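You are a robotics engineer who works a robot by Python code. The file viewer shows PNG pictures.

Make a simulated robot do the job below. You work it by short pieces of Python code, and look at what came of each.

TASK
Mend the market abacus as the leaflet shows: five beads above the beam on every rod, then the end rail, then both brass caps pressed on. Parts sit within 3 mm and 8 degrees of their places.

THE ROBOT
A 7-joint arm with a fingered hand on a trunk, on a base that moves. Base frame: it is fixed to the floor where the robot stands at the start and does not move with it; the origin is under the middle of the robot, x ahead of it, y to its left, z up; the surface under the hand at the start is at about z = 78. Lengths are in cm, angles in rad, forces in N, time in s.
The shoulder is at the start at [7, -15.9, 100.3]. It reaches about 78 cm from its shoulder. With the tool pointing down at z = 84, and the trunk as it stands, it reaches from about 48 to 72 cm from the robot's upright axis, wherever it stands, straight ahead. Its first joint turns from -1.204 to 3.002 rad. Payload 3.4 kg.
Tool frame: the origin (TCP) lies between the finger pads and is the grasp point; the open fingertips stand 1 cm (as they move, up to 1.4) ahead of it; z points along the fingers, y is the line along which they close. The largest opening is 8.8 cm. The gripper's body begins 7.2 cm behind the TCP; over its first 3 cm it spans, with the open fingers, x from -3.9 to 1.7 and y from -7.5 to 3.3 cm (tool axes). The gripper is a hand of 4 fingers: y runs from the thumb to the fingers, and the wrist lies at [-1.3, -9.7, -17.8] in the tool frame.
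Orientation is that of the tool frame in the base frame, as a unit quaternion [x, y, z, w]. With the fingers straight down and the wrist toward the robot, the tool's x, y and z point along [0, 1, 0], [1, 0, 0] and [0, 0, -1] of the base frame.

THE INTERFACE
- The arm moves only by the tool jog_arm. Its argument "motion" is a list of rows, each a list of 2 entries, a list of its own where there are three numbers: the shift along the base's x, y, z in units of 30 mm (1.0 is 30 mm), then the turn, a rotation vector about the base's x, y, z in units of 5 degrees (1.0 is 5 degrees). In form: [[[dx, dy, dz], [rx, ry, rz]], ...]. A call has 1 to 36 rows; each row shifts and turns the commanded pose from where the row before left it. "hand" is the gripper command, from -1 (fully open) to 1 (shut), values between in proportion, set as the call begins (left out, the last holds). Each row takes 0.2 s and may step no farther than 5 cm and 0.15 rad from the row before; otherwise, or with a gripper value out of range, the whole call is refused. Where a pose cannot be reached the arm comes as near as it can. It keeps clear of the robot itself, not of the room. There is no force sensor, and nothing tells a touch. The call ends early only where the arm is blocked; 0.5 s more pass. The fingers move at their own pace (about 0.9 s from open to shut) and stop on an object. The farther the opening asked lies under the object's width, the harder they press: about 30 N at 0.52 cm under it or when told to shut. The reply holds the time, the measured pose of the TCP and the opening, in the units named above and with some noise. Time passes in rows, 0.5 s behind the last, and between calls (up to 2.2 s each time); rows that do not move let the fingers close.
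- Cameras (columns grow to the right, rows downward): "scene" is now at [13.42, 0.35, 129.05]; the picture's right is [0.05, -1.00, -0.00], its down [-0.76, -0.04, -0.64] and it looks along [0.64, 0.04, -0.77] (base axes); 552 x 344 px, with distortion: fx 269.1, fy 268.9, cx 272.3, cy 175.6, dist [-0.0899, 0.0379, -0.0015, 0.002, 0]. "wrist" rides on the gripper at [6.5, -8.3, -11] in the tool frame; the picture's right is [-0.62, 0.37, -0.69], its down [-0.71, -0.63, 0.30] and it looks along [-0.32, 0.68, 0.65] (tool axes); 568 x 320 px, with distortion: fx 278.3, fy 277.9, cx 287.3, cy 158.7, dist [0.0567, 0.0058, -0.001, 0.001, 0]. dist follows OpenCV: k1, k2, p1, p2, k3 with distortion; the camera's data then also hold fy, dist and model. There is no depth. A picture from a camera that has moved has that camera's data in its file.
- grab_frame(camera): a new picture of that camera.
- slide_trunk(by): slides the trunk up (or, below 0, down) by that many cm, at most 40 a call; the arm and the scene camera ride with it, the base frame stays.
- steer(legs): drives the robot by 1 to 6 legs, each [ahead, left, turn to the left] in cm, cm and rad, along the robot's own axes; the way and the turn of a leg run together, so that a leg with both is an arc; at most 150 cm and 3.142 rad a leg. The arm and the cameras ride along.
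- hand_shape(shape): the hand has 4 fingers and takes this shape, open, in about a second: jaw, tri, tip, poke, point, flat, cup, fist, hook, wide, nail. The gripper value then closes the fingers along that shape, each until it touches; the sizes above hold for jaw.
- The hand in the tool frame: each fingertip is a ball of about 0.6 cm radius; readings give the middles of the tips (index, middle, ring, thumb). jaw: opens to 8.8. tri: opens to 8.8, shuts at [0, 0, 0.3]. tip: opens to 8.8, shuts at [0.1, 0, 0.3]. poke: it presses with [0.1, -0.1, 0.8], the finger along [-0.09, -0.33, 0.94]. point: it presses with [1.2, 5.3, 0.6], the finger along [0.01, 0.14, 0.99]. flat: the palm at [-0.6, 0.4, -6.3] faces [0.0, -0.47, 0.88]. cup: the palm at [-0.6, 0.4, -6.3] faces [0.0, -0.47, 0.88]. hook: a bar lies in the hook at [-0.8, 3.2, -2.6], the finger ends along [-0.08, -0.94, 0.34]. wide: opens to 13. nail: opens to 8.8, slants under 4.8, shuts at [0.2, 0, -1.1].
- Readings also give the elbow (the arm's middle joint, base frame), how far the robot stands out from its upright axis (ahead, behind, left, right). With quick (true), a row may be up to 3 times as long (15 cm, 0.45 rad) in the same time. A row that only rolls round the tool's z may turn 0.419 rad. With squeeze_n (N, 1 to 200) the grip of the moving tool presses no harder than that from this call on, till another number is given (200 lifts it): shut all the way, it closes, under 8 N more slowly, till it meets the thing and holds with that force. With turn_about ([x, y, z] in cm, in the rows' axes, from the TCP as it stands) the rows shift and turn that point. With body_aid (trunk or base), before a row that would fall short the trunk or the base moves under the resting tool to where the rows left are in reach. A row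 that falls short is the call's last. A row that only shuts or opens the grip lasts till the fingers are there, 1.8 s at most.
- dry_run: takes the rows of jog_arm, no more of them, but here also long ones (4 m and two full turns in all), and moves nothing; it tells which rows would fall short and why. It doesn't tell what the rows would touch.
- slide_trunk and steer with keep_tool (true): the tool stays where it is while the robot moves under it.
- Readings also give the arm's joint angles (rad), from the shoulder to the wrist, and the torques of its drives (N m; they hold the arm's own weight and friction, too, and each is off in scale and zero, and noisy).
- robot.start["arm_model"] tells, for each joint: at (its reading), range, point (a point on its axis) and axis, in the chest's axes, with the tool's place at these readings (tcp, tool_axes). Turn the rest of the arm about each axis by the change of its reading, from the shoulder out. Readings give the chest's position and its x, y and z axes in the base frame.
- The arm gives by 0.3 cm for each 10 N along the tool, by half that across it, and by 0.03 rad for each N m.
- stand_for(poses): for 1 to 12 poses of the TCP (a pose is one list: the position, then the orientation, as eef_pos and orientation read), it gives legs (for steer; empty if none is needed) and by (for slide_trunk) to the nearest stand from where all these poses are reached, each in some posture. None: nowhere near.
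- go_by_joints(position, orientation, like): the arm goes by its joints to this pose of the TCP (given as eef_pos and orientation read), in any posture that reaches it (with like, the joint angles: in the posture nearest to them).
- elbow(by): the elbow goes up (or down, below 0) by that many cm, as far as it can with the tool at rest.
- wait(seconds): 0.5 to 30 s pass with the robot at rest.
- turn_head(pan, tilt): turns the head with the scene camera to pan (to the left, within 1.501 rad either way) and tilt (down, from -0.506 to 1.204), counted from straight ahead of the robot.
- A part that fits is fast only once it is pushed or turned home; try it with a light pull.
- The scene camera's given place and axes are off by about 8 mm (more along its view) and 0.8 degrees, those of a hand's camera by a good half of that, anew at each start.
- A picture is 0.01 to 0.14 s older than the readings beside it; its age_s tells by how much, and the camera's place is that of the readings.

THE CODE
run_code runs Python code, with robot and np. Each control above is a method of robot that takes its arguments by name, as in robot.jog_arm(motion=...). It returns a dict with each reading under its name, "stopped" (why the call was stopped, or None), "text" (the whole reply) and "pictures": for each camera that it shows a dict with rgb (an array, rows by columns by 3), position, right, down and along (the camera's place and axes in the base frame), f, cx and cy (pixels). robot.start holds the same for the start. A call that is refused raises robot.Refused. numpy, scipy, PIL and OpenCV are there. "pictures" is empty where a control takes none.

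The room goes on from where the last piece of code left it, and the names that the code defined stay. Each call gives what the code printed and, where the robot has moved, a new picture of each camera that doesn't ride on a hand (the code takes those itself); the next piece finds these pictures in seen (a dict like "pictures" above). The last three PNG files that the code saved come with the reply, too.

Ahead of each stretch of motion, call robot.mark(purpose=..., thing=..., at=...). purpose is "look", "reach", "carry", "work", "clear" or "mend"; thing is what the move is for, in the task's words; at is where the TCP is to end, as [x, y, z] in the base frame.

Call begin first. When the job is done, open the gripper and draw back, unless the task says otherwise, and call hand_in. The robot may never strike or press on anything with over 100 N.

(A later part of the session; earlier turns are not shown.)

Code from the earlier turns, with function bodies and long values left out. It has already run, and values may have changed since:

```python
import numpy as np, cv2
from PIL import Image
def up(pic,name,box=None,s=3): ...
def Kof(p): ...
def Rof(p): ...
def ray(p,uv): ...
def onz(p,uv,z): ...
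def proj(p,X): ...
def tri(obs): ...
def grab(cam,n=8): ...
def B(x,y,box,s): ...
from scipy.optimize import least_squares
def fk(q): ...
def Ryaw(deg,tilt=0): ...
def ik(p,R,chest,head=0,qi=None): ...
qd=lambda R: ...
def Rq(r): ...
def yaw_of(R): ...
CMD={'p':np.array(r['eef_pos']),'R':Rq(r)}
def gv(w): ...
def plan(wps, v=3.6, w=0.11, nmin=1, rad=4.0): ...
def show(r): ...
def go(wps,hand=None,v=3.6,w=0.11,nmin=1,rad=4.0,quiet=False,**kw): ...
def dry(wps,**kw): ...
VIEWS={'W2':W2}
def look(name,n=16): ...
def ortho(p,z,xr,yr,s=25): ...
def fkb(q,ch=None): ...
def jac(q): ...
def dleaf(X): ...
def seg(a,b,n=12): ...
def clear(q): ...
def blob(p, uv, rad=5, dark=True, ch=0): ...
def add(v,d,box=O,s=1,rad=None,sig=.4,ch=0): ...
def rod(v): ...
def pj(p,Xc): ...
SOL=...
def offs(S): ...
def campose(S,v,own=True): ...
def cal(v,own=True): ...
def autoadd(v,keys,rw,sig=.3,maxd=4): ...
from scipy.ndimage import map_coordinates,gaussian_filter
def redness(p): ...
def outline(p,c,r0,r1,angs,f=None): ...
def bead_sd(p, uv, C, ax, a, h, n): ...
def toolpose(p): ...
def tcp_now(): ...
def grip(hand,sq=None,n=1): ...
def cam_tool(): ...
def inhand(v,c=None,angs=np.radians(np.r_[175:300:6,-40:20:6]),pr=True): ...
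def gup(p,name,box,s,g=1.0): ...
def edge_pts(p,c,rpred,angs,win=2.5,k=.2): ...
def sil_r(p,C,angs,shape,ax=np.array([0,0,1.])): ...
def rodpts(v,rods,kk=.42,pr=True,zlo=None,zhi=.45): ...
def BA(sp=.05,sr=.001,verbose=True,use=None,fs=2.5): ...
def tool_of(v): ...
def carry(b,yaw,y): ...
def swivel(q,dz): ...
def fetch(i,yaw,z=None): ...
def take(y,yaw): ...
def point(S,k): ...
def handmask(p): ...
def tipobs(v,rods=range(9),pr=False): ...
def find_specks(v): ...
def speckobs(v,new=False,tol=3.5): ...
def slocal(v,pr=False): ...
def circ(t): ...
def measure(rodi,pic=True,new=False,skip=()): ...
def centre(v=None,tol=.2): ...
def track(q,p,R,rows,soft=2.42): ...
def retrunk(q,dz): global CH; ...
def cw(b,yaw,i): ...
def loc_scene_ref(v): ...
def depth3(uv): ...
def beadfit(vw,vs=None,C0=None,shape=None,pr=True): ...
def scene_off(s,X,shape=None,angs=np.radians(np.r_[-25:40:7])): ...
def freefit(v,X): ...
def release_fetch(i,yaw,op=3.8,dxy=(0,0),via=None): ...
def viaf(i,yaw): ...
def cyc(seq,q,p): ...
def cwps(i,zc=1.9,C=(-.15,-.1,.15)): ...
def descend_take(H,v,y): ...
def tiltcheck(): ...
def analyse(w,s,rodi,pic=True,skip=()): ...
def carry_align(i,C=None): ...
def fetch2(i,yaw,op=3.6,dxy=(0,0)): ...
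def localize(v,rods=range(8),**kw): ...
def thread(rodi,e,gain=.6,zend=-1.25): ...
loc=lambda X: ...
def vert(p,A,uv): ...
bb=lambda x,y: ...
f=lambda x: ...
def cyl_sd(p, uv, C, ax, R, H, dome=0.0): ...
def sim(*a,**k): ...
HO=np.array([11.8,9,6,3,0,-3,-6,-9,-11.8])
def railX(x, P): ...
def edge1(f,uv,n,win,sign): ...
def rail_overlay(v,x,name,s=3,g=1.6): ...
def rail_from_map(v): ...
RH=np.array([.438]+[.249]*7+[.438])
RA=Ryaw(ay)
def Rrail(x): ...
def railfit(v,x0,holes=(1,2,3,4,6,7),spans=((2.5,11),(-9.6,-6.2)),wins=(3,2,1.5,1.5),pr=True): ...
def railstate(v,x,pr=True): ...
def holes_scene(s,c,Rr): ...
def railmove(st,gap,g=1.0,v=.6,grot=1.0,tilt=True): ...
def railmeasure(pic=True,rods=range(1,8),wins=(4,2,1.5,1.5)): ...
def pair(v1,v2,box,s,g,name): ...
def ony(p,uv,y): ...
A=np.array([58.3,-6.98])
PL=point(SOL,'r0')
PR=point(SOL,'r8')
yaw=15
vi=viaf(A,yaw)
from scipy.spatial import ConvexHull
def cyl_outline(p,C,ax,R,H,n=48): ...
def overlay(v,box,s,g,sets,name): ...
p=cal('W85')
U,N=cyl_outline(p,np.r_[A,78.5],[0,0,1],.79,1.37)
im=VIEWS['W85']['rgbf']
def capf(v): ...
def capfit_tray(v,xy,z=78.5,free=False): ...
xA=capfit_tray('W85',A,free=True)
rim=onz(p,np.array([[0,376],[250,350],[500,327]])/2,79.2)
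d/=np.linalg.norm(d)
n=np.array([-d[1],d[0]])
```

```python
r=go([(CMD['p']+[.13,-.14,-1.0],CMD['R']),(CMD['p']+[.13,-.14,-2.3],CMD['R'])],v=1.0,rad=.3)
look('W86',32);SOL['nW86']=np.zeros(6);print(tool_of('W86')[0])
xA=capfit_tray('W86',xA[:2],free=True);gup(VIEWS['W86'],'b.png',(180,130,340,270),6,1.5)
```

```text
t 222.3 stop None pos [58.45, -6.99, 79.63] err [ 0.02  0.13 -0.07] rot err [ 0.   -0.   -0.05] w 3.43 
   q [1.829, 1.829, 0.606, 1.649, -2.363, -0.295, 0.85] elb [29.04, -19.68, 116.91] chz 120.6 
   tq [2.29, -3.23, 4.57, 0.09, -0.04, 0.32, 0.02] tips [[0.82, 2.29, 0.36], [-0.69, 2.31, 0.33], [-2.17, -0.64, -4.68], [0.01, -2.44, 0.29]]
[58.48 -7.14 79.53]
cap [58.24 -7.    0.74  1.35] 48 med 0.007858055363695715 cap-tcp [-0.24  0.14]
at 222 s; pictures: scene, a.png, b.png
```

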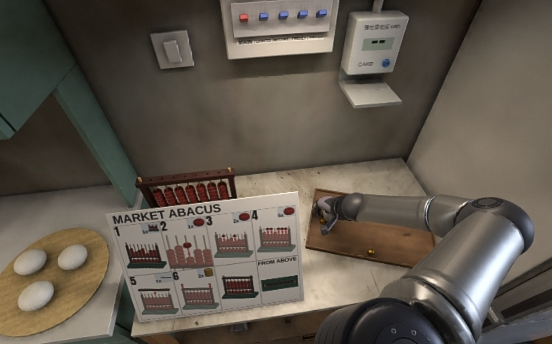

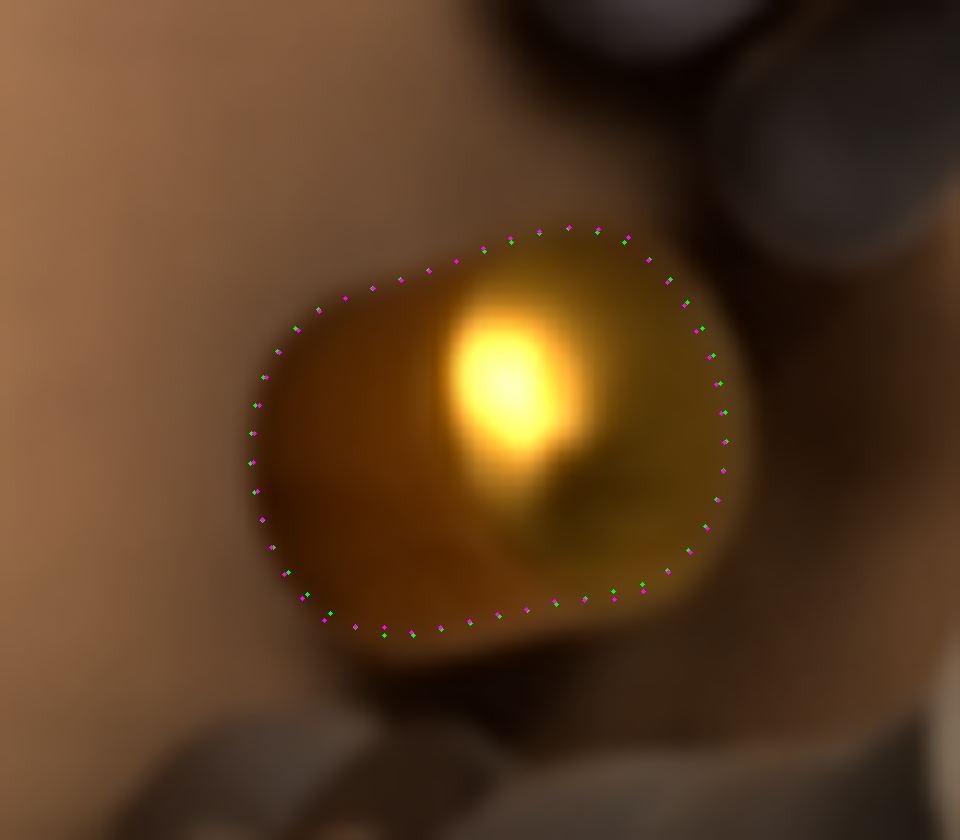

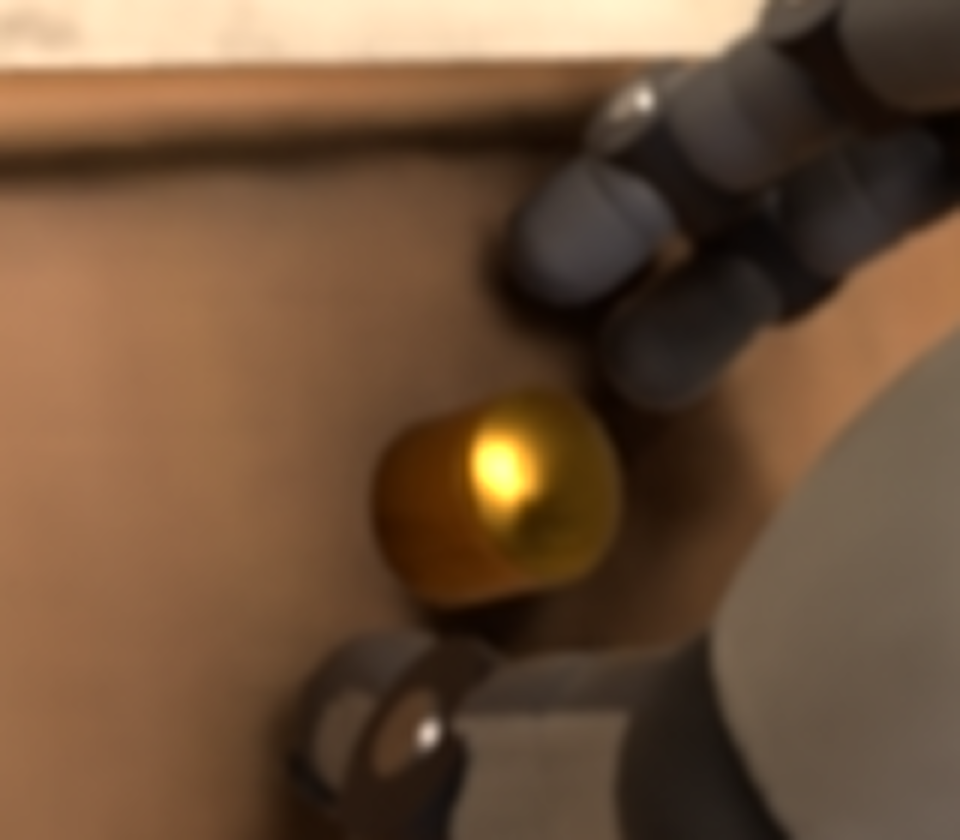

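```python
def edgec(im,uv,n,win,wt=(.6,.8,2.0)):
    t=np.arange(-win-2,win+2,.05);q=uv+t[:,None]*n
    if q[:,0].min()<1 or q[:,1].min()<1 or q[:,0].max()>im.shape[1]-2 or q[:,1].max()>im.shape[0]-2: return None
    g=np.sqrt(sum((w*np.gradient(gaussian_filter(map_coordinates(im[...,c],[q[:,1],q[:,0]],order=3,prefilter=False),6))/.05)**2 for c,w in enumerate(wt)))
    i=np.argmax(np.where(np.abs(t)<=win,g,-1e9))
    if abs(t[i])>win-.1: return None
    return q[i],g[i]
def capfit_tray(v,xy,z=78.5,free=False,wins=(3.5,2.5,2)):
    p=cal(v);im=VIEWS[v]['rgbf'];x=np.r_[xy,.8,1.4]
    for win in wins:
        U,N=cyl_outline(p,np.r_[x[:2],z],[0,0,1],x[2],x[3]);E=[edgec(im,u,n,win) for u,n in zip(U,N)];E=np.array([e[0] for e in E if e and e[1]>3])
        sp=.05 if free else .003
        r_=least_squares(lambda y:np.r_[cyl_sd(p,E,np.r_[y[:2],z],np.array([0,0,1.]),y[2],y[3])/.015,(y[2:]-[.8,1.4])/sp],x,loss='cauchy');x=r_.x
    U,N=cyl_outline(p,np.r_[x[:2],z],[0,0,1],x[2],x[3]);c=U.mean(0).astype(int)
    overlay(v,np.r_[c-[40,35],c+[40,35]],12,1.6,[(U,(0,255,0)),(E,(255,0,255))],'a.png')
    t,R=tool_of(v);print('cap',x,len(E),'med',np.median(np.abs(r_.fun))*.015,'cap-tcp',x[:2]-t[:2],'tool',R.T@(np.r_[x[:2],z]-t));return x
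capfit_tray('W85',[58.35,-7.07],free=True);xA=capfit_tray('W86',[58.3,-7.1],free=True)
print([tcp_now()[0] for i in range(3)])
```

```text
cap [58.35 -7.06  0.81  1.42] 46 med 0.01047155861213811 cap-tcp [ 0.16 -0.18] tool [-0.22  0.1   3.53]
cap [58.26 -7.06  0.81  1.39] 47 med 0.005275792650301203 cap-tcp [-0.21  0.08] tool [ 0.13 -0.19  1.03]
[array([58.48, -7.14, 79.53]), array([58.48, -7.14, 79.53]), array([58.48, -7.14, 79.53])]
at 222 s; pictures: a.png
```

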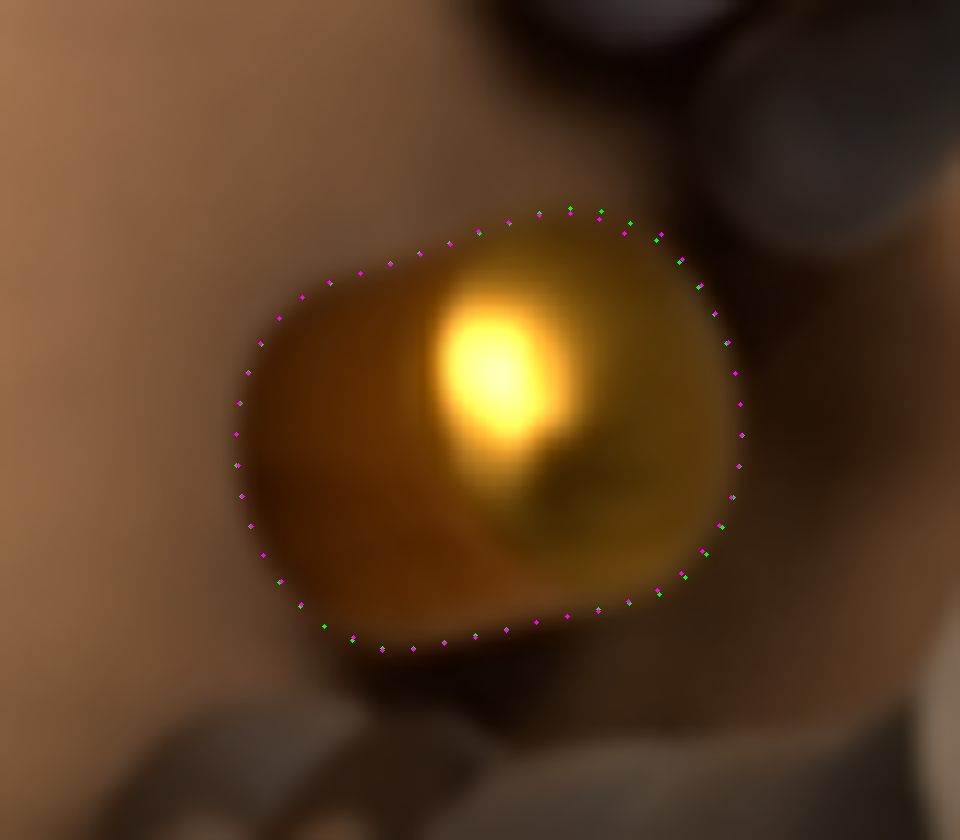

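```python
r=go([(CMD['p']+[-.1,.0,.22],CMD['R'])],v=.6)
r=grip(1,8)
def capfit_hand(v,x0,wins=(3.5,2.5,2),mask=None,name='a.png',pri=(.3,.3,.3,.1,.1),pr=True):
    # x: bottom centre in the tool frame, and the lean of the axis (x,y)
    ct=cam_tool();im=VIEWS[v]['rgbf'];x=np.array(x0,float);axis=lambda y:np.array([y[3],y[4],-1])/np.linalg.norm([y[3],y[4],1])
    for win in wins:
        U,N=cyl_outline(ct,x[:3],axis(x),.805,1.4,64)
        if mask is not None: k=mask(U,N);U=U[k];N=N[k]
        E=[edgec(im,u,n,win) for u,n in zip(U,N)];E=np.array([e[0] for e in E if e and e[1]>3])
        r_=least_squares(lambda y:np.r_[cyl_sd(ct,E,y[:3],axis(y),.805,1.4)/.015,(y-x0)/np.array(pri)],x,loss='cauchy');x=r_.x
    U,N=cyl_outline(ct,x[:3],axis(x),.805,1.4,64);c=U.mean(0).astype(int)
    if name: overlay(v,np.r_[c-[40,35],c+[40,35]],12,1.6,[(U,(0,255,0)),(E,(255,0,255))],name)
    if pr: print(v,'cap bottom (tool)',np.round(x[:3],3).tolist(),'lean deg',np.degrees(x[3:]),len(E),'med %.3f'%(np.median(np.abs(r_.fun))*.015),'sd',np.sqrt(np.diag(np.linalg.inv(r_.jac.T@r_.jac))).round(3).tolist())
    return x
look('W87',32);xc=capfit_hand('W87',[0.03,-.05,1.28,0,0],pri=(.3,.3,.1,.03,.03));gup(VIEWS['W87'],'b.png',(180,130,340,270),6,1.5)
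```

```text
t 222.9 stop None pos [58.41, -6.95, 79.94] err [0.08 0.17 0.02] rot err [-0.07 -0.09 -0.05] w 3.43 
   q [1.819, 1.84, 0.625, 1.662, -2.358, -0.305, 0.838] elb [29.02, -19.9, 117.16] chz 120.6 
   tq [1.4, -2.31, 5.12, 0.56, 0.11, 0.21, -0.05] tips [[0.82, 2.29, 0.36], [-0.69, 2.31, 0.33], [-2.17, -0.64, -4.68], [0.01, -2.44, 0.29]]
t 224.5 stop None pos [58.39, -6.96, 79.91] err [ 0.06  0.16 -0.01] rot err [ 0.   -0.   -0.05] w 0.99 
   q [1.819, 1.84, 0.625, 1.663, -2.358, -0.305, 0.838] elb [29.02, -19.9, 117.16] chz 120.6 
   tq [2.23, -2.82, 4.95, 0.13, 0.01, 0.3, -0.01] tips [[0.73, 1.02, 0.31], [-0.87, 0.97, 0.34], [-2.05, -0.56, -5.03], [0.02, -1.07, 0.17]]
W87 cap bottom (tool) [0.037, -0.023, 1.127] lean deg [1.04 4.74] 46 med 0.015 sd [0.078, 0.127, 0.16, 0.012, 0.014]
at 225 s; pictures: scene, a.png, b.png
```

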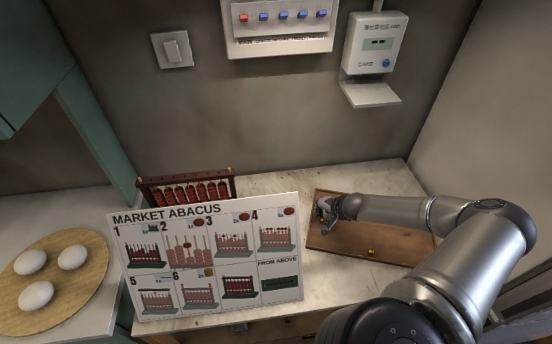

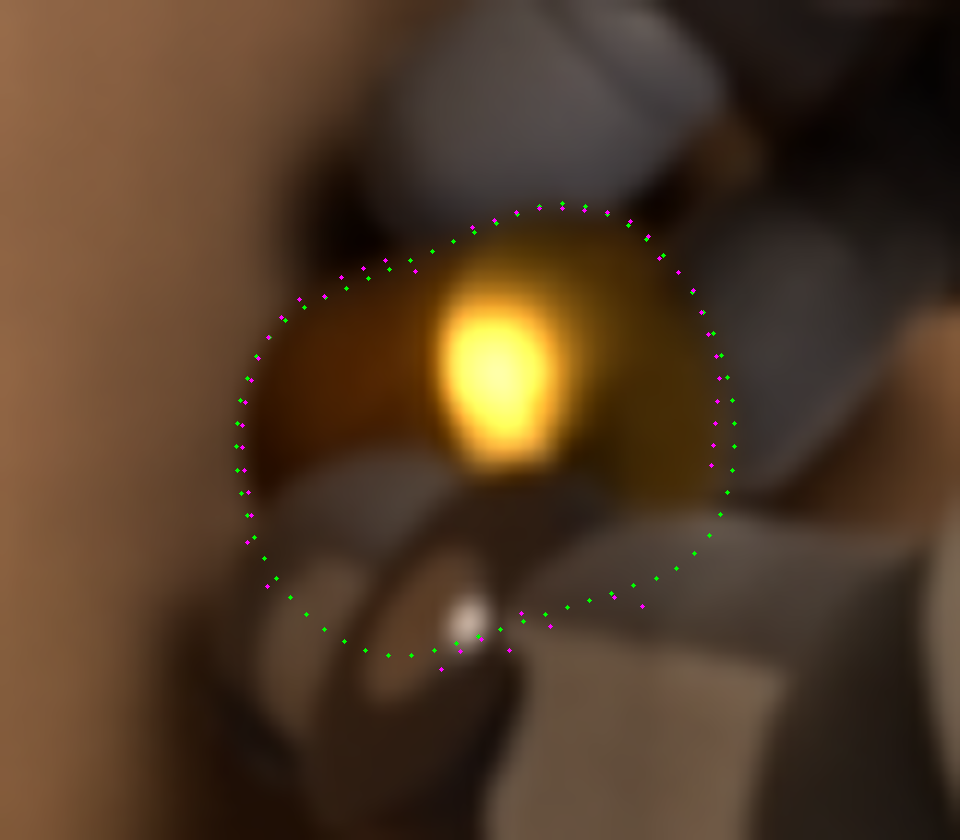

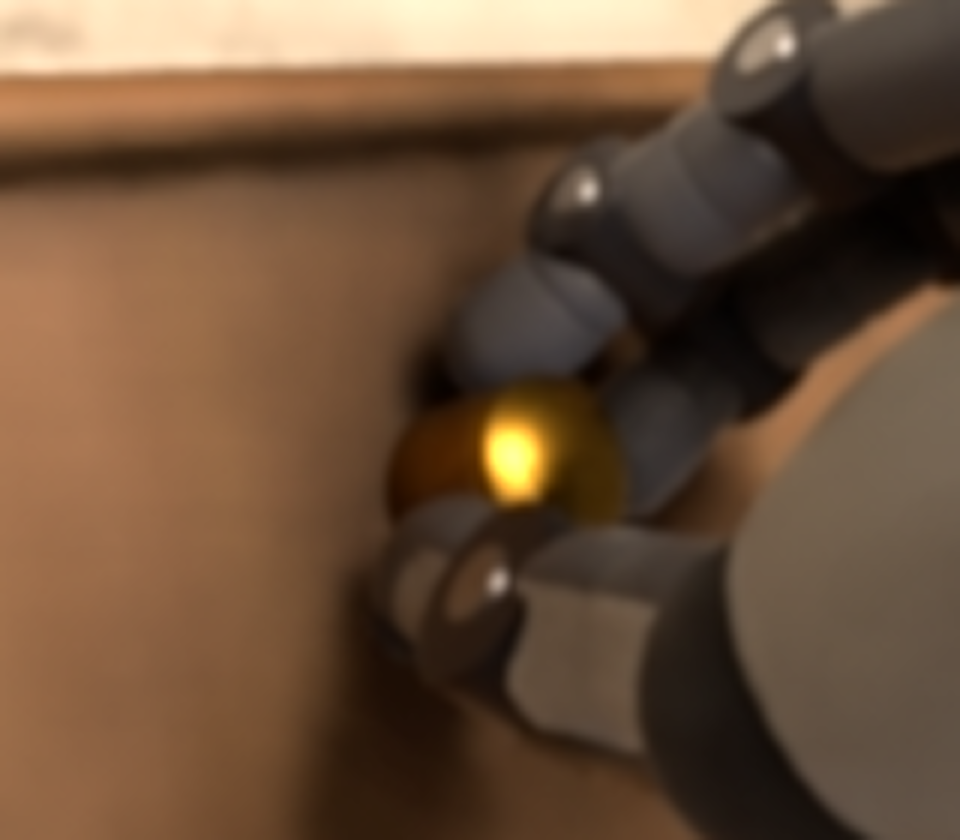

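```python
mk=lambda U,N:N[:,1]<.12
xc=capfit_hand('W87',[0.0,-.03,1.25,0,0],pri=(.15,.15,.1,.15,.15),mask=mk)
xc=capfit_hand('W87',xc,pri=(.15,.15,.1,.15,.15),mask=mk,wins=(2,1.5))
SOL['nW87']=np.zeros(6);print(tool_of('W87')[0])
print(capfit_hand('W86',[0.1,-.15,1.08,0,0],pri=(.3,.3,.3,.15,.15),name=None))
```

```text
W87 cap bottom (tool) [-0.077, 0.266, 1.462] lean deg [-1.38  3.23] 33 med 0.007 sd [0.06, 0.095, 0.121, 0.009, 0.01]
W87 cap bottom (tool) [-0.092, 0.293, 1.496] lean deg [-1.33  3.29] 33 med 0.006 sd [0.025, 0.037, 0.046, 0.009, 0.01]
[58.3  -7.02 79.85]
W86 cap bottom (tool) [0.13, -0.189, 1.041] lean deg [-0.25  0.31] 62 med 0.004 sd [0.019, 0.024, 0.036, 0.006, 0.006]
[ 0.13 -0.19  1.04 -0.    0.01]
at 225 s; pictures: a.png
```

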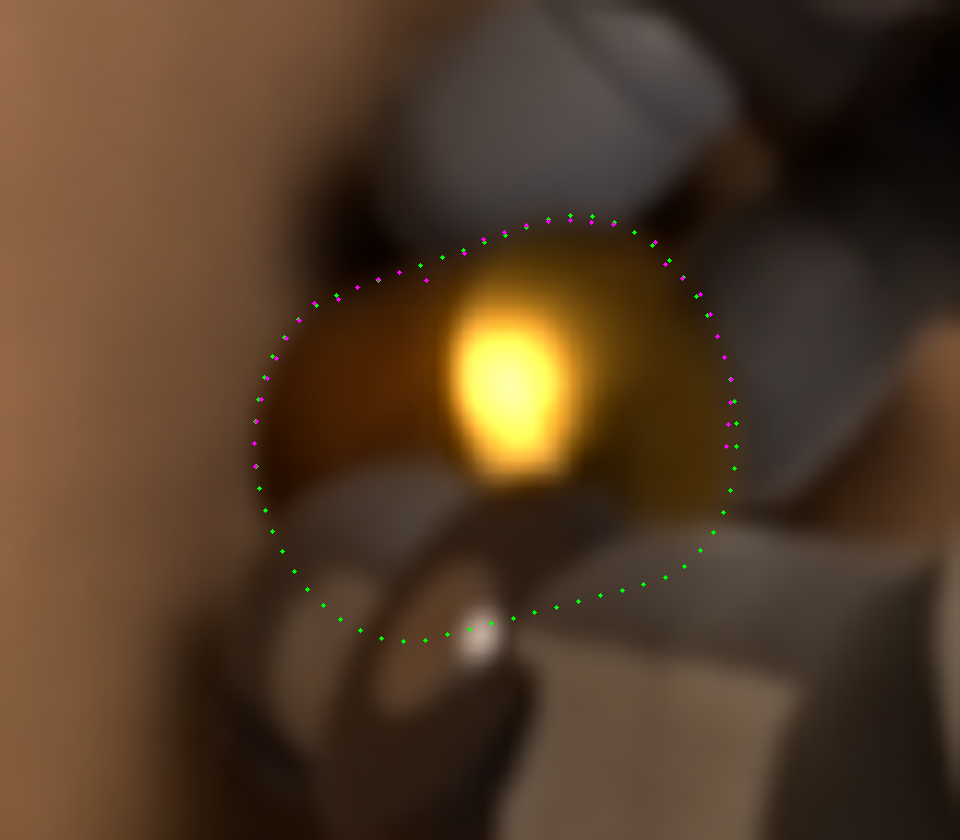

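```python
robot.mark(purpose='carry',thing='brass cap',at=[65.5,42.45,100.9])
yp=10;p0=CMD['p'].copy()
r=go([(p0+[0,0,1.6],CMD['R'])],v=.9)
look('W88',16);x88=capfit_hand('W88',[0.0,.15,1.35,0,.05],pri=(.1,.1,.05,.15,.15),mask=mk,name='b.png')
assert r['width']>.8 and abs(x88[2]-1.35)<.3
Rp=Ryaw(yp);tgt=np.r_[PL[:2],101.25]-Rp@[0,.14,1.35]
r=go([(p0+[0,0,5],CMD['R'])]+vi[::-1][:2]+[((65,14,105.5),Rp),((tgt[0],tgt[1]-.5,105),Rp),(tgt,Rp)],rad=5)
look('W89',32);VIEWS['S89']=grab('scene',16)
gup(VIEWS['W89'],'a.png',(0,0,568,320),2,1.5);gup(VIEWS['S89'],'c.png',(80,130,210,215),8,1.6)
```

```text
t 225.6 stop None pos [58.15, -7.18, 81.52] err [-0.18 -0.06  0.  ] rot err [ 0.09 -0.07 -0.05] w 0.81 
   q [1.735, 1.874, 0.756, 1.705, -2.265, -0.346, 0.733] elb [28.03, -20.22, 117.19] chz 120.6 
   tq [1.1, -1.29, 5.4, 0.64, 0.1, 0.3, -0.06] tips [[0.77, 1.0, 0.35], [-0.72, 1.1, 0.31], [-2.17, -0.38, -5.47], [0.02, -1.21, 0.31]]
W88 cap bottom (tool) [0.038, 0.094, 1.354] lean deg [-0.78  0.04] 32 med 0.005 sd [0.021, 0.035, 0.043, 0.007, 0.008]
t 231.6 stop None pos [65.65, 42.52, 102.8] err [0.14 0.11 0.2 ] rot err [0.16 0.01 0.39] w 0.74 
   q [1.573, 0.469, 1.587, 1.059, -2.155, -1.278, 1.134] elb [43.61, 12.85, 120.26] chz 120.05 
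   tq [14.59, 0.67, 5.04, 0.29, -0.15, 0.11, -0.05] tips [[0.79, 0.84, 0.32], [-0.67, 0.98, 0.29], [-2.13, -0.39, -5.54], [0.02, -1.21, 0.31]]
at 232 s; pictures: scene, b.png, a.png, c.png
```

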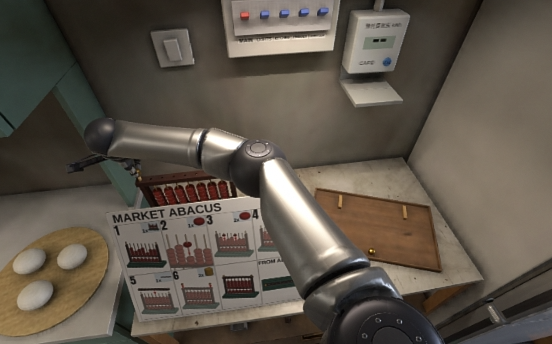

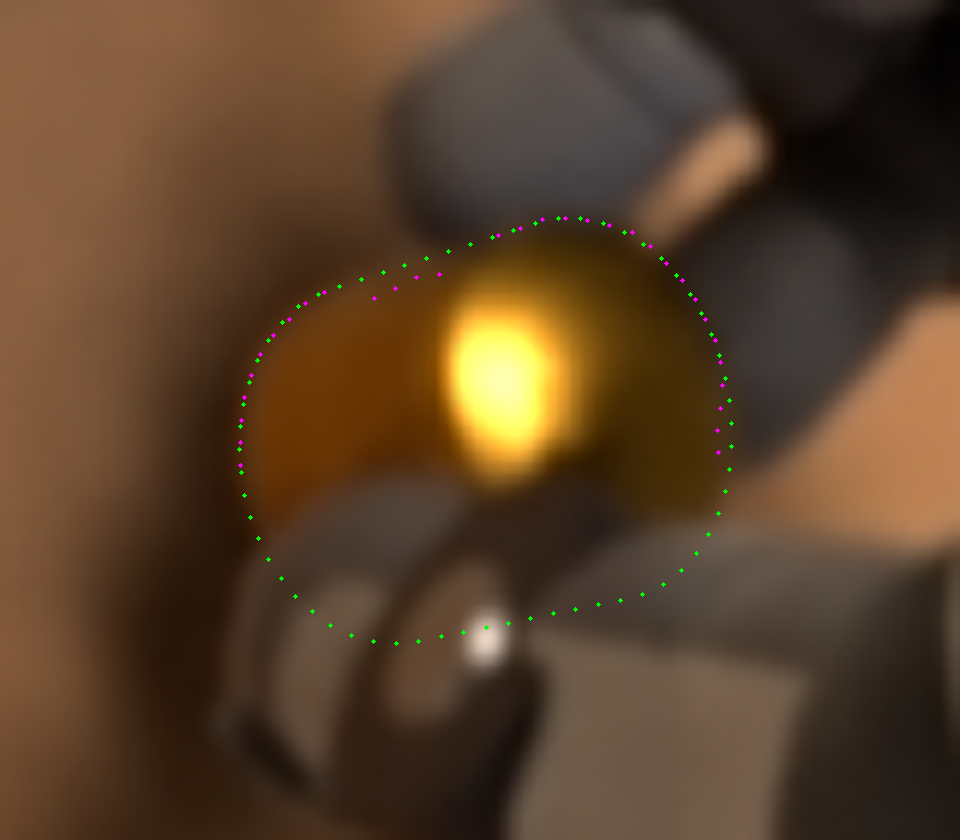

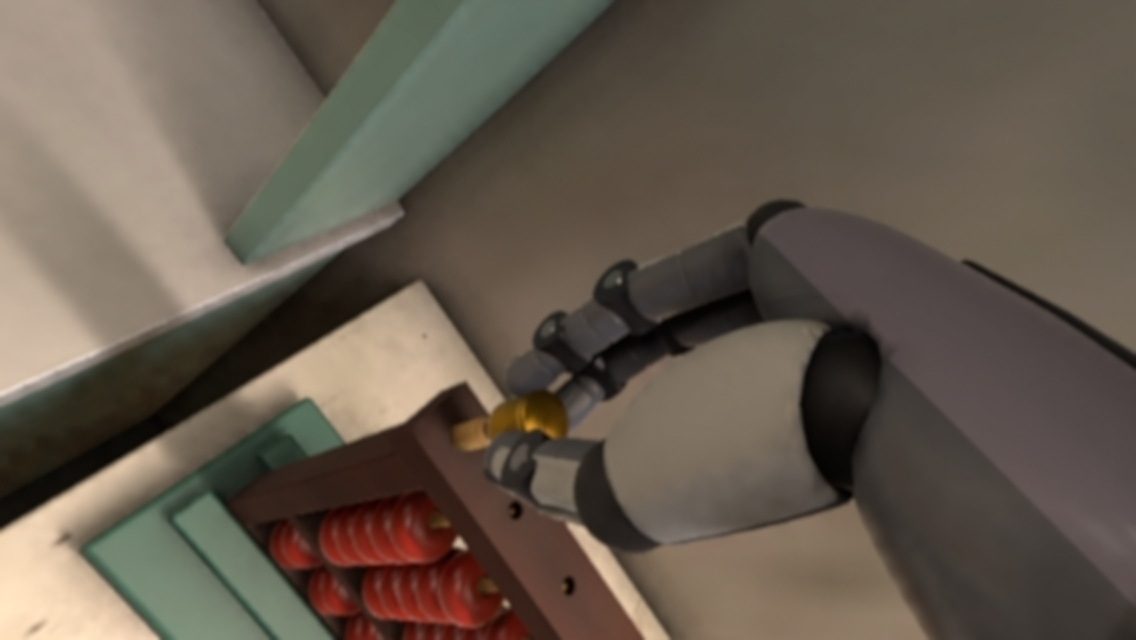

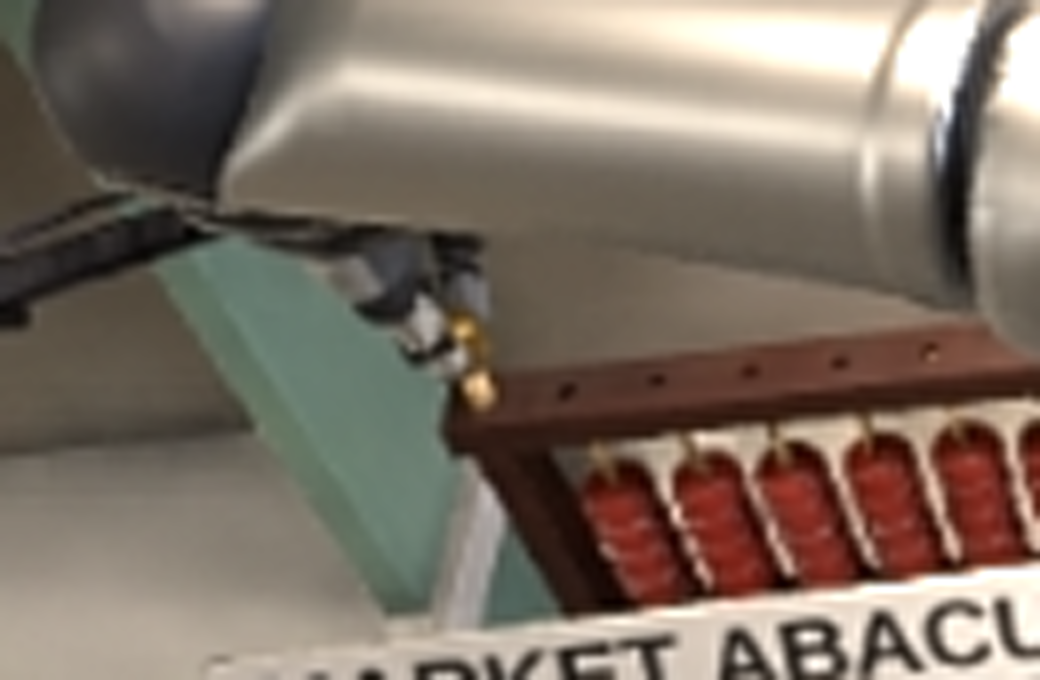

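```python
print(HO,RH,RA)
RTOP=99.42
def framefit(v,holes,spans,end,pin,n0=None,wins=(5,2.5,1.5,1.5),pinsides=(-1,1),pinz=(.25,.7),name='a.png',box=(190,170,340,320),hmask=None):
    # camera pose from the seated rail; returns the pin's offset from its hole
    im=VIEWS[v]['rgbf'];f=im[...,0].copy();SOL['n'+v]=np.zeros(6) if n0 is None else np.array(n0,float)
    C0=np.r_[(PL[:2]+PR[:2])/2,RTOP];W=lambda P:np.atleast_2d(P)@RA.T+C0
    ang=np.linspace(0,2*np.pi,20,endpoint=False);z=np.r_[SOL['n'+v],0,0,0]
    for it,win in enumerate(wins):
        p=cal(v);PP=[];U=[];N=[];G=[];sg=[]
        def add(P,dP,out,g,s,sign,w):
            uv=proj(p,W(P))[0];t=proj(p,W(np.add(P,dP)))[0]-uv;n=np.array([t[1],-t[0]])/np.linalg.norm(t);n*=np.sign(n@(proj(p,W(np.add(P,out)))[0]-uv))
            e=edge1(f,uv,n,w,sign) if sign else edgec(im,uv,n,w,(1,1,1))
            if e and e[1]>2.5: PP.append(P);U.append(e[0]);N.append(n);G.append(g);sg.append(s)
        if it>0:
            for h in holes:
                for a in ang:
                    c,s=np.cos(a),np.sin(a);add([HO[h]+.25*c,.25*s,0],[-.02*s,.02*c,0],[.1*c,.1*s,0],'h%d'%h,.5,1,min(win,2))
        for k,(side,a,b) in enumerate(spans):
            for s in np.arange(a,b,.2): add([s,side*1.21,0],[.1,0,0],[0,side*.2,0],'e%d'%k,.6,-1 if side<0 else 0,win)
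        if end:
            for w in np.arange(end[1],end[2],.2): add([end[0],w,0],[0,.1,0],[np.sign(end[0])*.2,0,0],'end',1.5,0,win)
        Pc=W([HO[pin],0,0])[0];vd=Pc-p['position'];sd=np.array([-vd[1],vd[0],0])/np.linalg.norm(vd[:2])@RA
        for side in pinsides:
            for hh in np.arange(pinz[0],pinz[1],.07): add(np.array([HO[pin]+z[7],z[8],-hh])+side*.4*sd,[0,0,-.05],side*.2*sd,'pin%+d'%side,.35,-1,win)
        PP=np.array(PP);U=np.array(U);N=np.array(N);G=np.array(G);sg=np.array(sg);ip=np.array([g.startswith('pin') for g in G]);PP[ip,:2]-=z[7:9]
        sgn=np.array([int(g[3:]) if g.startswith('pin') else 0 for g in G])
        def res(y,raw=False):
            SOL['n'+v]=y[:6];R,t=campose(SOL,v);P=PP.copy();P[ip,:2]+=y[7:9];P+=sgn[:,None]*y[6]*sd
            e=((pj(VIEWS[v],(W(P)-t)@R)-U)*N).sum(1)
            return e if raw else np.r_[e/sg,y/np.r_[[.15]*3,[.003]*3,.02,.03,.03]]
        r_=least_squares(res,z,loss='cauchy',x_scale=[1,1,1,.02,.02,.02,1,1,1]);z=r_.x;e=res(z,True)
    p=cal(v);pinw=W([HO[pin]+z[7],z[8],0])[0];cov=np.linalg.inv(r_.jac.T@r_.jac)
    print(v,'n',np.round(z*[1,1,1,57.3,57.3,57.3,1,1,1],2).tolist(),'sd',np.sqrt(np.diag(cov))[:3].round(2),{str(g):(int((G==g).sum()),round(float(np.sqrt((e[G==g]**2).mean())),2)) for g in np.unique(G)})
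    if name:
        M=np.array([[HO[h]+.25*np.cos(a),.25*np.sin(a),0] for h in range(1,8) for a in ang[::2]]+[[t,w,0] for t in np.arange(-13,13.1,.5) for w in(1.21,-1.21)]+[[t,w,0] for t in(-13,13) for w in np.arange(-1.2,1.21,.3)])
        overlay(v,np.array(box),7,1.8,[(proj(p,W(M)),(0,255,0)),(U,(255,0,255)),(cyl_outline(p,pinw,[0,0,1],.4,1.1,24)[0],(0,255,255))],name)
    return pinw
pinw=framefit('W89',(1,2),[(-1,3,12.5),(1,3.5,6.5)],(13,-1,1),0)
print(pinw,tool_of('W89')[0])
xc=capfit_hand('W89',[0.04,.05,1.35,0,.0],pri=(.1,.1,.05,.15,.15),mask=mk,name='b.png')
```

```text
[ 11.8   9.    6.    3.    0.   -3.   -6.   -9.  -11.8] [0.44 0.25 0.25 0.25 0.25 0.25 0.25 0.25 0.44] [[ 0.03  1.    0.  ]
 [ 1.   -0.03  0.  ]
 [ 0.    0.   -1.  ]]
W89 n [-0.02, -0.01, 0.2, -0.04, -0.06, 0.06, 0.01, -0.03, -0.01] sd [0.05 0.05 0.08] {'e0': (35, 0.07), 'e1': (15, 0.16), 'end': (5, 0.24), 'h1': (17, 0.12), 'h2': (16, 0.27), 'pin+1': (7, 0.03), 'pin-1': (7, 0.05)}
[65.64 42.42 99.42] [ 65.56  42.3  102.84]
W89 cap bottom (tool) [-0.134, 0.028, 1.372] lean deg [-0.96  6.43] 33 med 0.008 sd [0.031, 0.045, 0.055, 0.01, 0.009]
at 232 s; pictures: a.png, b.png
```

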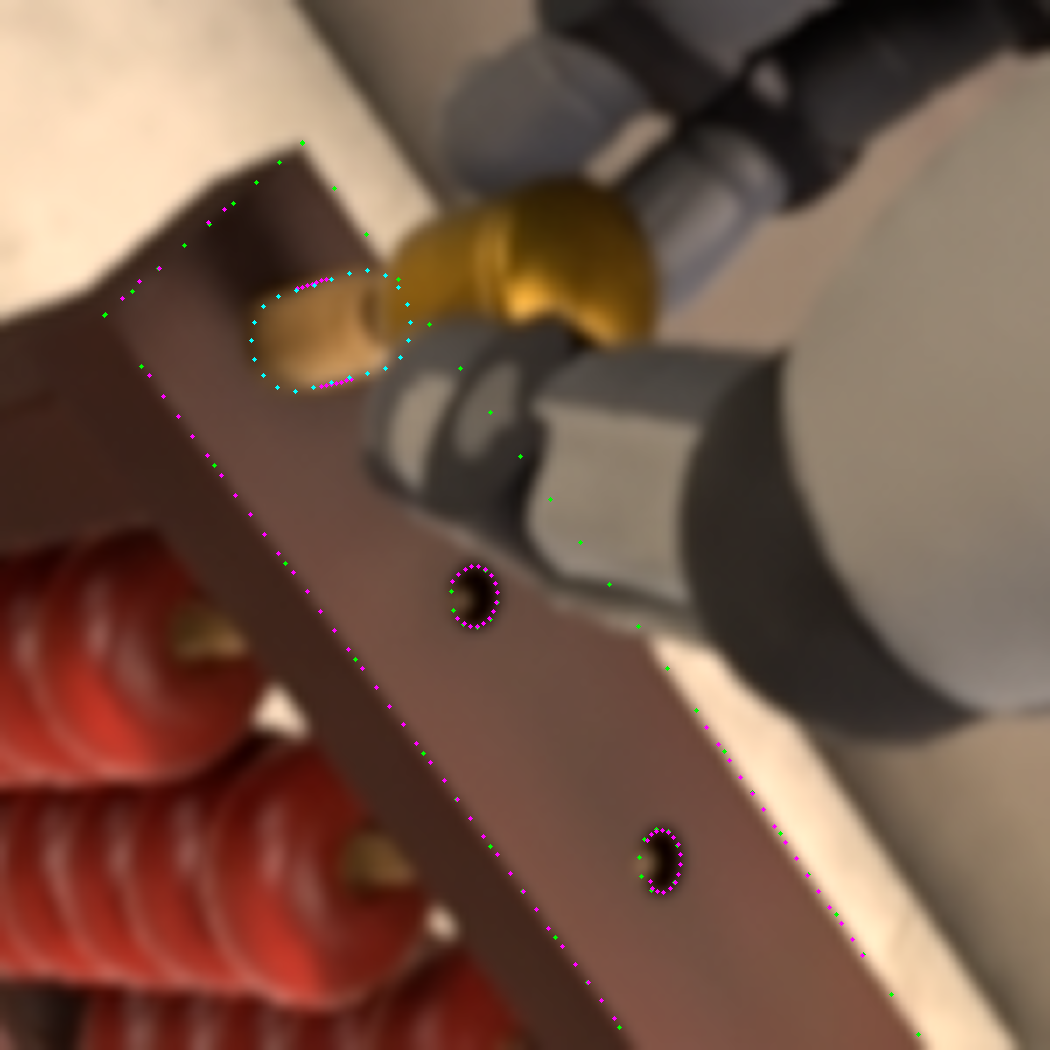

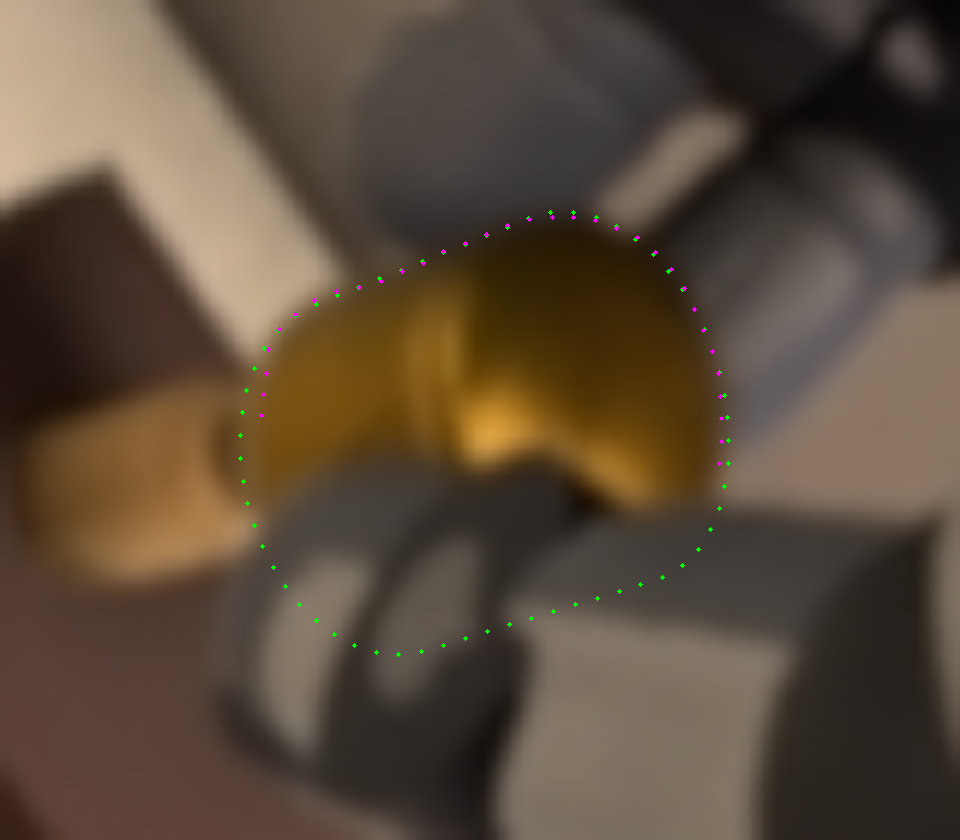

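```python
look('W89b',128)
def lin(im): return im
def trio(vs,box,s,g,name):
    ims=[cv2.resize(np.clip(255*(VIEWS[v]['rgbf'][box[1]:box[3],box[0]:box[2]]*g/255)**.8,0,255).astype(np.uint8),None,fx=s,fy=s,interpolation=cv2.INTER_CUBIC) for v in vs]
    Image.fromarray(np.concatenate(ims,0)).save(name)
trio(['W88','W89b'],(225,185,300,230),14,1.6,'a.png')
gup(VIEWS['S89'],'b.png',(126,160,150,188),36,1.4)
```

```text
at 232 s; pictures: a.png, b.png
```

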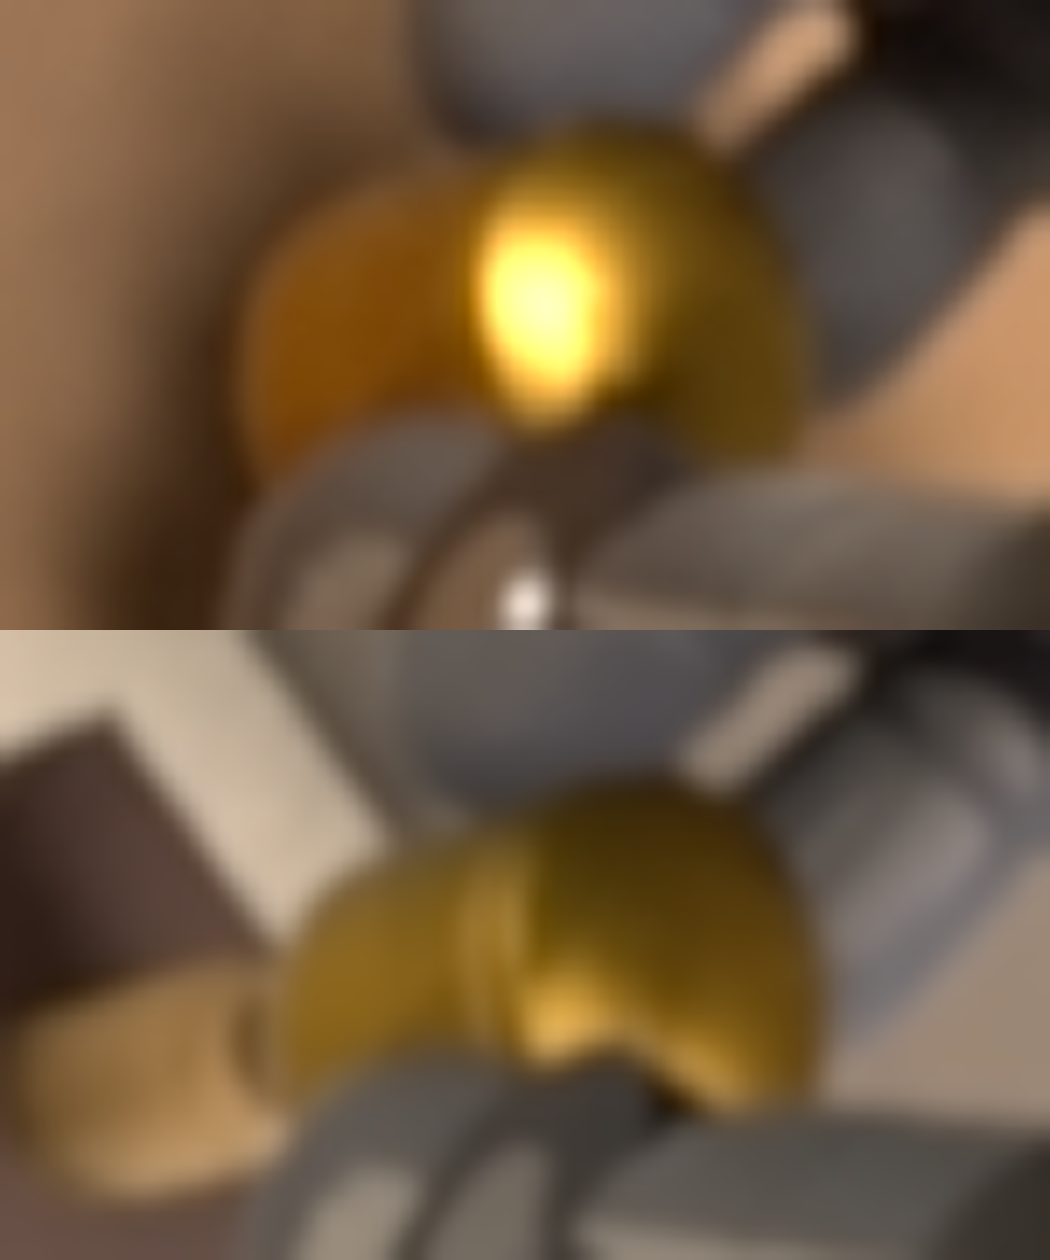

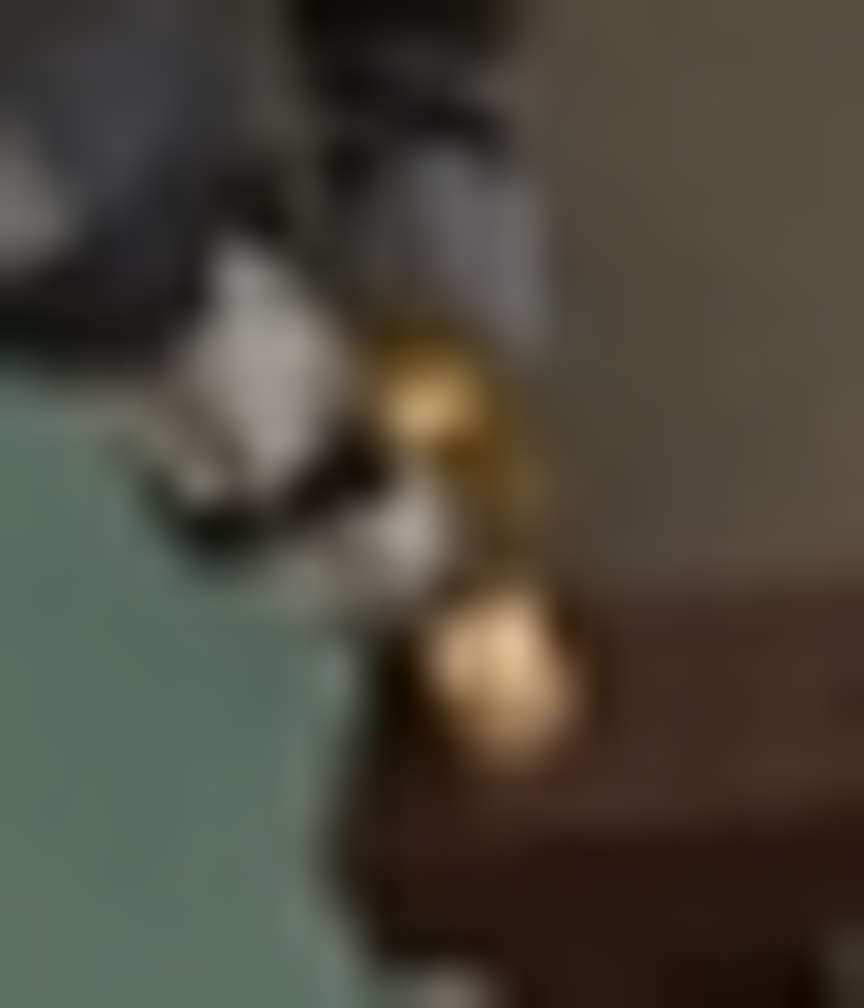

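```python
GAM=[2.2]
def capfit_hand(v,x0,wins=(3.,2,1.5),mask=None,name='a.png',pri=(.3,.3,.3,.1,.1),pr=True,tips=None,st=.06):
    ct=cam_tool();im=VIEWS[v]['rgbf'];il=100*(np.maximum(im,0)/100)**GAM[0];x=np.array(x0,float);axis=lambda y:np.array([y[3],y[4],-1])/np.linalg.norm([y[3],y[4],1])
    cc=None
    if tips is not None:
        T=np.array(tips)[[0,1,3]];cc=np.r_[np.linalg.solve(2*(T[1:,:2]-T[0,:2]),(T[1:,:2]**2).sum(1)-(T[0,:2]**2).sum()),T[:,2].mean()]
    for win in wins:
        U,N=cyl_outline(ct,x[:3],axis(x),.8,1.4,64)
        if mask is not None: k=mask(U,N);U=U[k];N=N[k]
        E=[edgec(il,u,n,win) for u,n in zip(U,N)];E=np.array([e[0] for e in E if e and e[1]>1.])
        def res(y):
            e=np.r_[cyl_sd(ct,E,y[:3],axis(y),.8,1.4)/.03,(y-x0)/np.array(pri)]
            return e if cc is None else np.r_[e,(y[:2]+y[3:]*(y[2]-cc[2])-cc[:2])/st]
        r_=least_squares(res,x,loss='soft_l1');x=r_.x
    U,N=cyl_outline(ct,x[:3],axis(x),.8,1.4,64);c=U.mean(0).astype(int)
    if name: overlay(v,np.r_[c-[40,35],c+[40,35]],12,1.6,[(U,(0,255,0)),(E,(255,0,255))],name)
    if pr: print(v,'cap bottom (tool)',np.round(x[:3],3).tolist(),'lean deg',np.degrees(x[3:]),len(E),'med %.3f'%(np.median(np.abs(r_.fun))*.03),'sd',np.sqrt(np.diag(np.linalg.inv(r_.jac.T@r_.jac))).round(3).tolist(),'cc',cc)
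    return x
for g in(1,2.2):
    GAM[0]=g;print('gamma',g)
    capfit_hand('W86',[0.1,-.15,1.08,0,0],name=None);capfit_hand('W86',[0.1,-.15,1.08,0,0],name=None,mask=mk)
    for v in['W87','W88','W89b']:
        capfit_hand(v,[0,.05,1.33,0,0],mask=mk,name=None,pri=(.3,.3,.3,.15,.15))
        xc=capfit_hand(v,[0,.05,1.33,0,0],mask=mk,tips=VIEWS[v]['r']['fingertips'],pri=(.3,.3,.08,.15,.15))
t,R=tool_of('W89');cb=t+R@xc[:3];ax=R@np.array([xc[3],xc[4],-1]);print('cap bottom',cb,'minus pin',cb-pinw)
slocal('S89',True);ps=cal('S89')
overlay('S89',np.array([126,160,150,188]),36,1.4,[(cyl_outline(ps,cb,ax,.8,1.4)[0],(0,255,0)),(cyl_outline(ps,pinw,[0,0,1],.4,1.05,24)[0],(0,255,255))],'b.png')
```

```text
gamma 1
W86 cap bottom (tool) [0.149, -0.221, 0.992] lean deg [ 0.5  -0.03] 61 med 0.005 sd [0.03, 0.038, 0.056, 0.009, 0.009] cc None
W86 cap bottom (tool) [0.158, -0.214, 0.991] lean deg [-0.6  -0.31] 35 med 0.003 sd [0.053, 0.082, 0.108, 0.011, 0.013] cc None
W87 cap bottom (tool) [-0.071, 0.265, 1.423] lean deg [0.42 0.51] 35 med 0.008 sd [0.055, 0.091, 0.113, 0.012, 0.012] cc None
W87 cap bottom (tool) [-0.025, 0.14, 1.311] lean deg [0.8  3.12] 33 med 0.010 sd [0.031, 0.05, 0.061, 0.013, 0.013] cc [-0.04  0.12  0.27]
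W88 cap bottom (tool) [0.065, 0.006, 1.284] lean deg [-0.75  2.16] 33 med 0.007 sd [0.061, 0.102, 0.13, 0.013, 0.014] cc None
W88 cap bottom (tool) [0.041, 0.04, 1.323] lean deg [-0.29  1.74] 32 med 0.010 sd [0.027, 0.045, 0.055, 0.013, 0.014] cc [-0.04  0.04  0.32]
W89b cap bottom (tool) [-0.09, -0.015, 1.265] lean deg [1.64 1.94] 30 med 0.008 sd [0.099, 0.154, 0.187, 0.014, 0.014] cc None
W89b cap bottom (tool) [-0.092, -0.008, 1.254] lean deg [2.17 0.72] 30 med 0.008 sd [0.034, 0.049, 0.061, 0.014, 0.013] cc [-0.03 -0.02  0.31]
gamma 2.2
W86 cap bottom (tool) [0.183, -0.218, 1.002] lean deg [-0.03 -0.35] 61 med 0.004 sd [0.029, 0.037, 0.056, 0.009, 0.009] cc None
W86 cap bottom (tool) [0.162, -0.189, 1.039] lean deg [ 0.11 -0.32] 33 med 0.003 sd [0.054, 0.085, 0.108, 0.011, 0.012] cc None
W87 cap bottom (tool) [0.027, 0.02, 1.173] lean deg [1.51 5.54] 28 med 0.011 sd [0.071, 0.11, 0.138, 0.013, 0.016] cc None
W87 cap bottom (tool) [0.001, 0.069, 1.245] lean deg [0.71 6.31] 28 med 0.015 sd [0.037, 0.059, 0.073, 0.013, 0.017] cc [-0.04  0.12  0.27]
W88 cap bottom (tool) [0.061, 0.035, 1.228] lean deg [1.35 0.61] 31 med 0.004 sd [0.05, 0.077, 0.099, 0.012, 0.012] cc None
W88 cap bottom (tool) [0.035, 0.086, 1.291] lean deg [1.23 0.47] 31 med 0.006 sd [0.032, 0.052, 0.065, 0.013, 0.013] cc [-0.04  0.04  0.32]
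W89b cap bottom (tool) [-0.06, -0.004, 1.213] lean deg [1.26 2.23] 33 med 0.008 sd [0.07, 0.105, 0.131, 0.013, 0.013] cc None
W89b cap bottom (tool) [-0.058, -0.016, 1.209] lean deg [1.33 2.59] 31 med 0.009 sd [0.035, 0.056, 0.067, 0.013, 0.013] cc [-0.03 -0.02  0.31]
cap bottom [ 65.56  42.25 101.63] minus pin [-0.08 -0.17  2.21]
S89 123 [ 0.14 -0.22  0.39  0.3   0.38  0.28] med res 0.06
at 232 s; pictures: a.png, b.png
```

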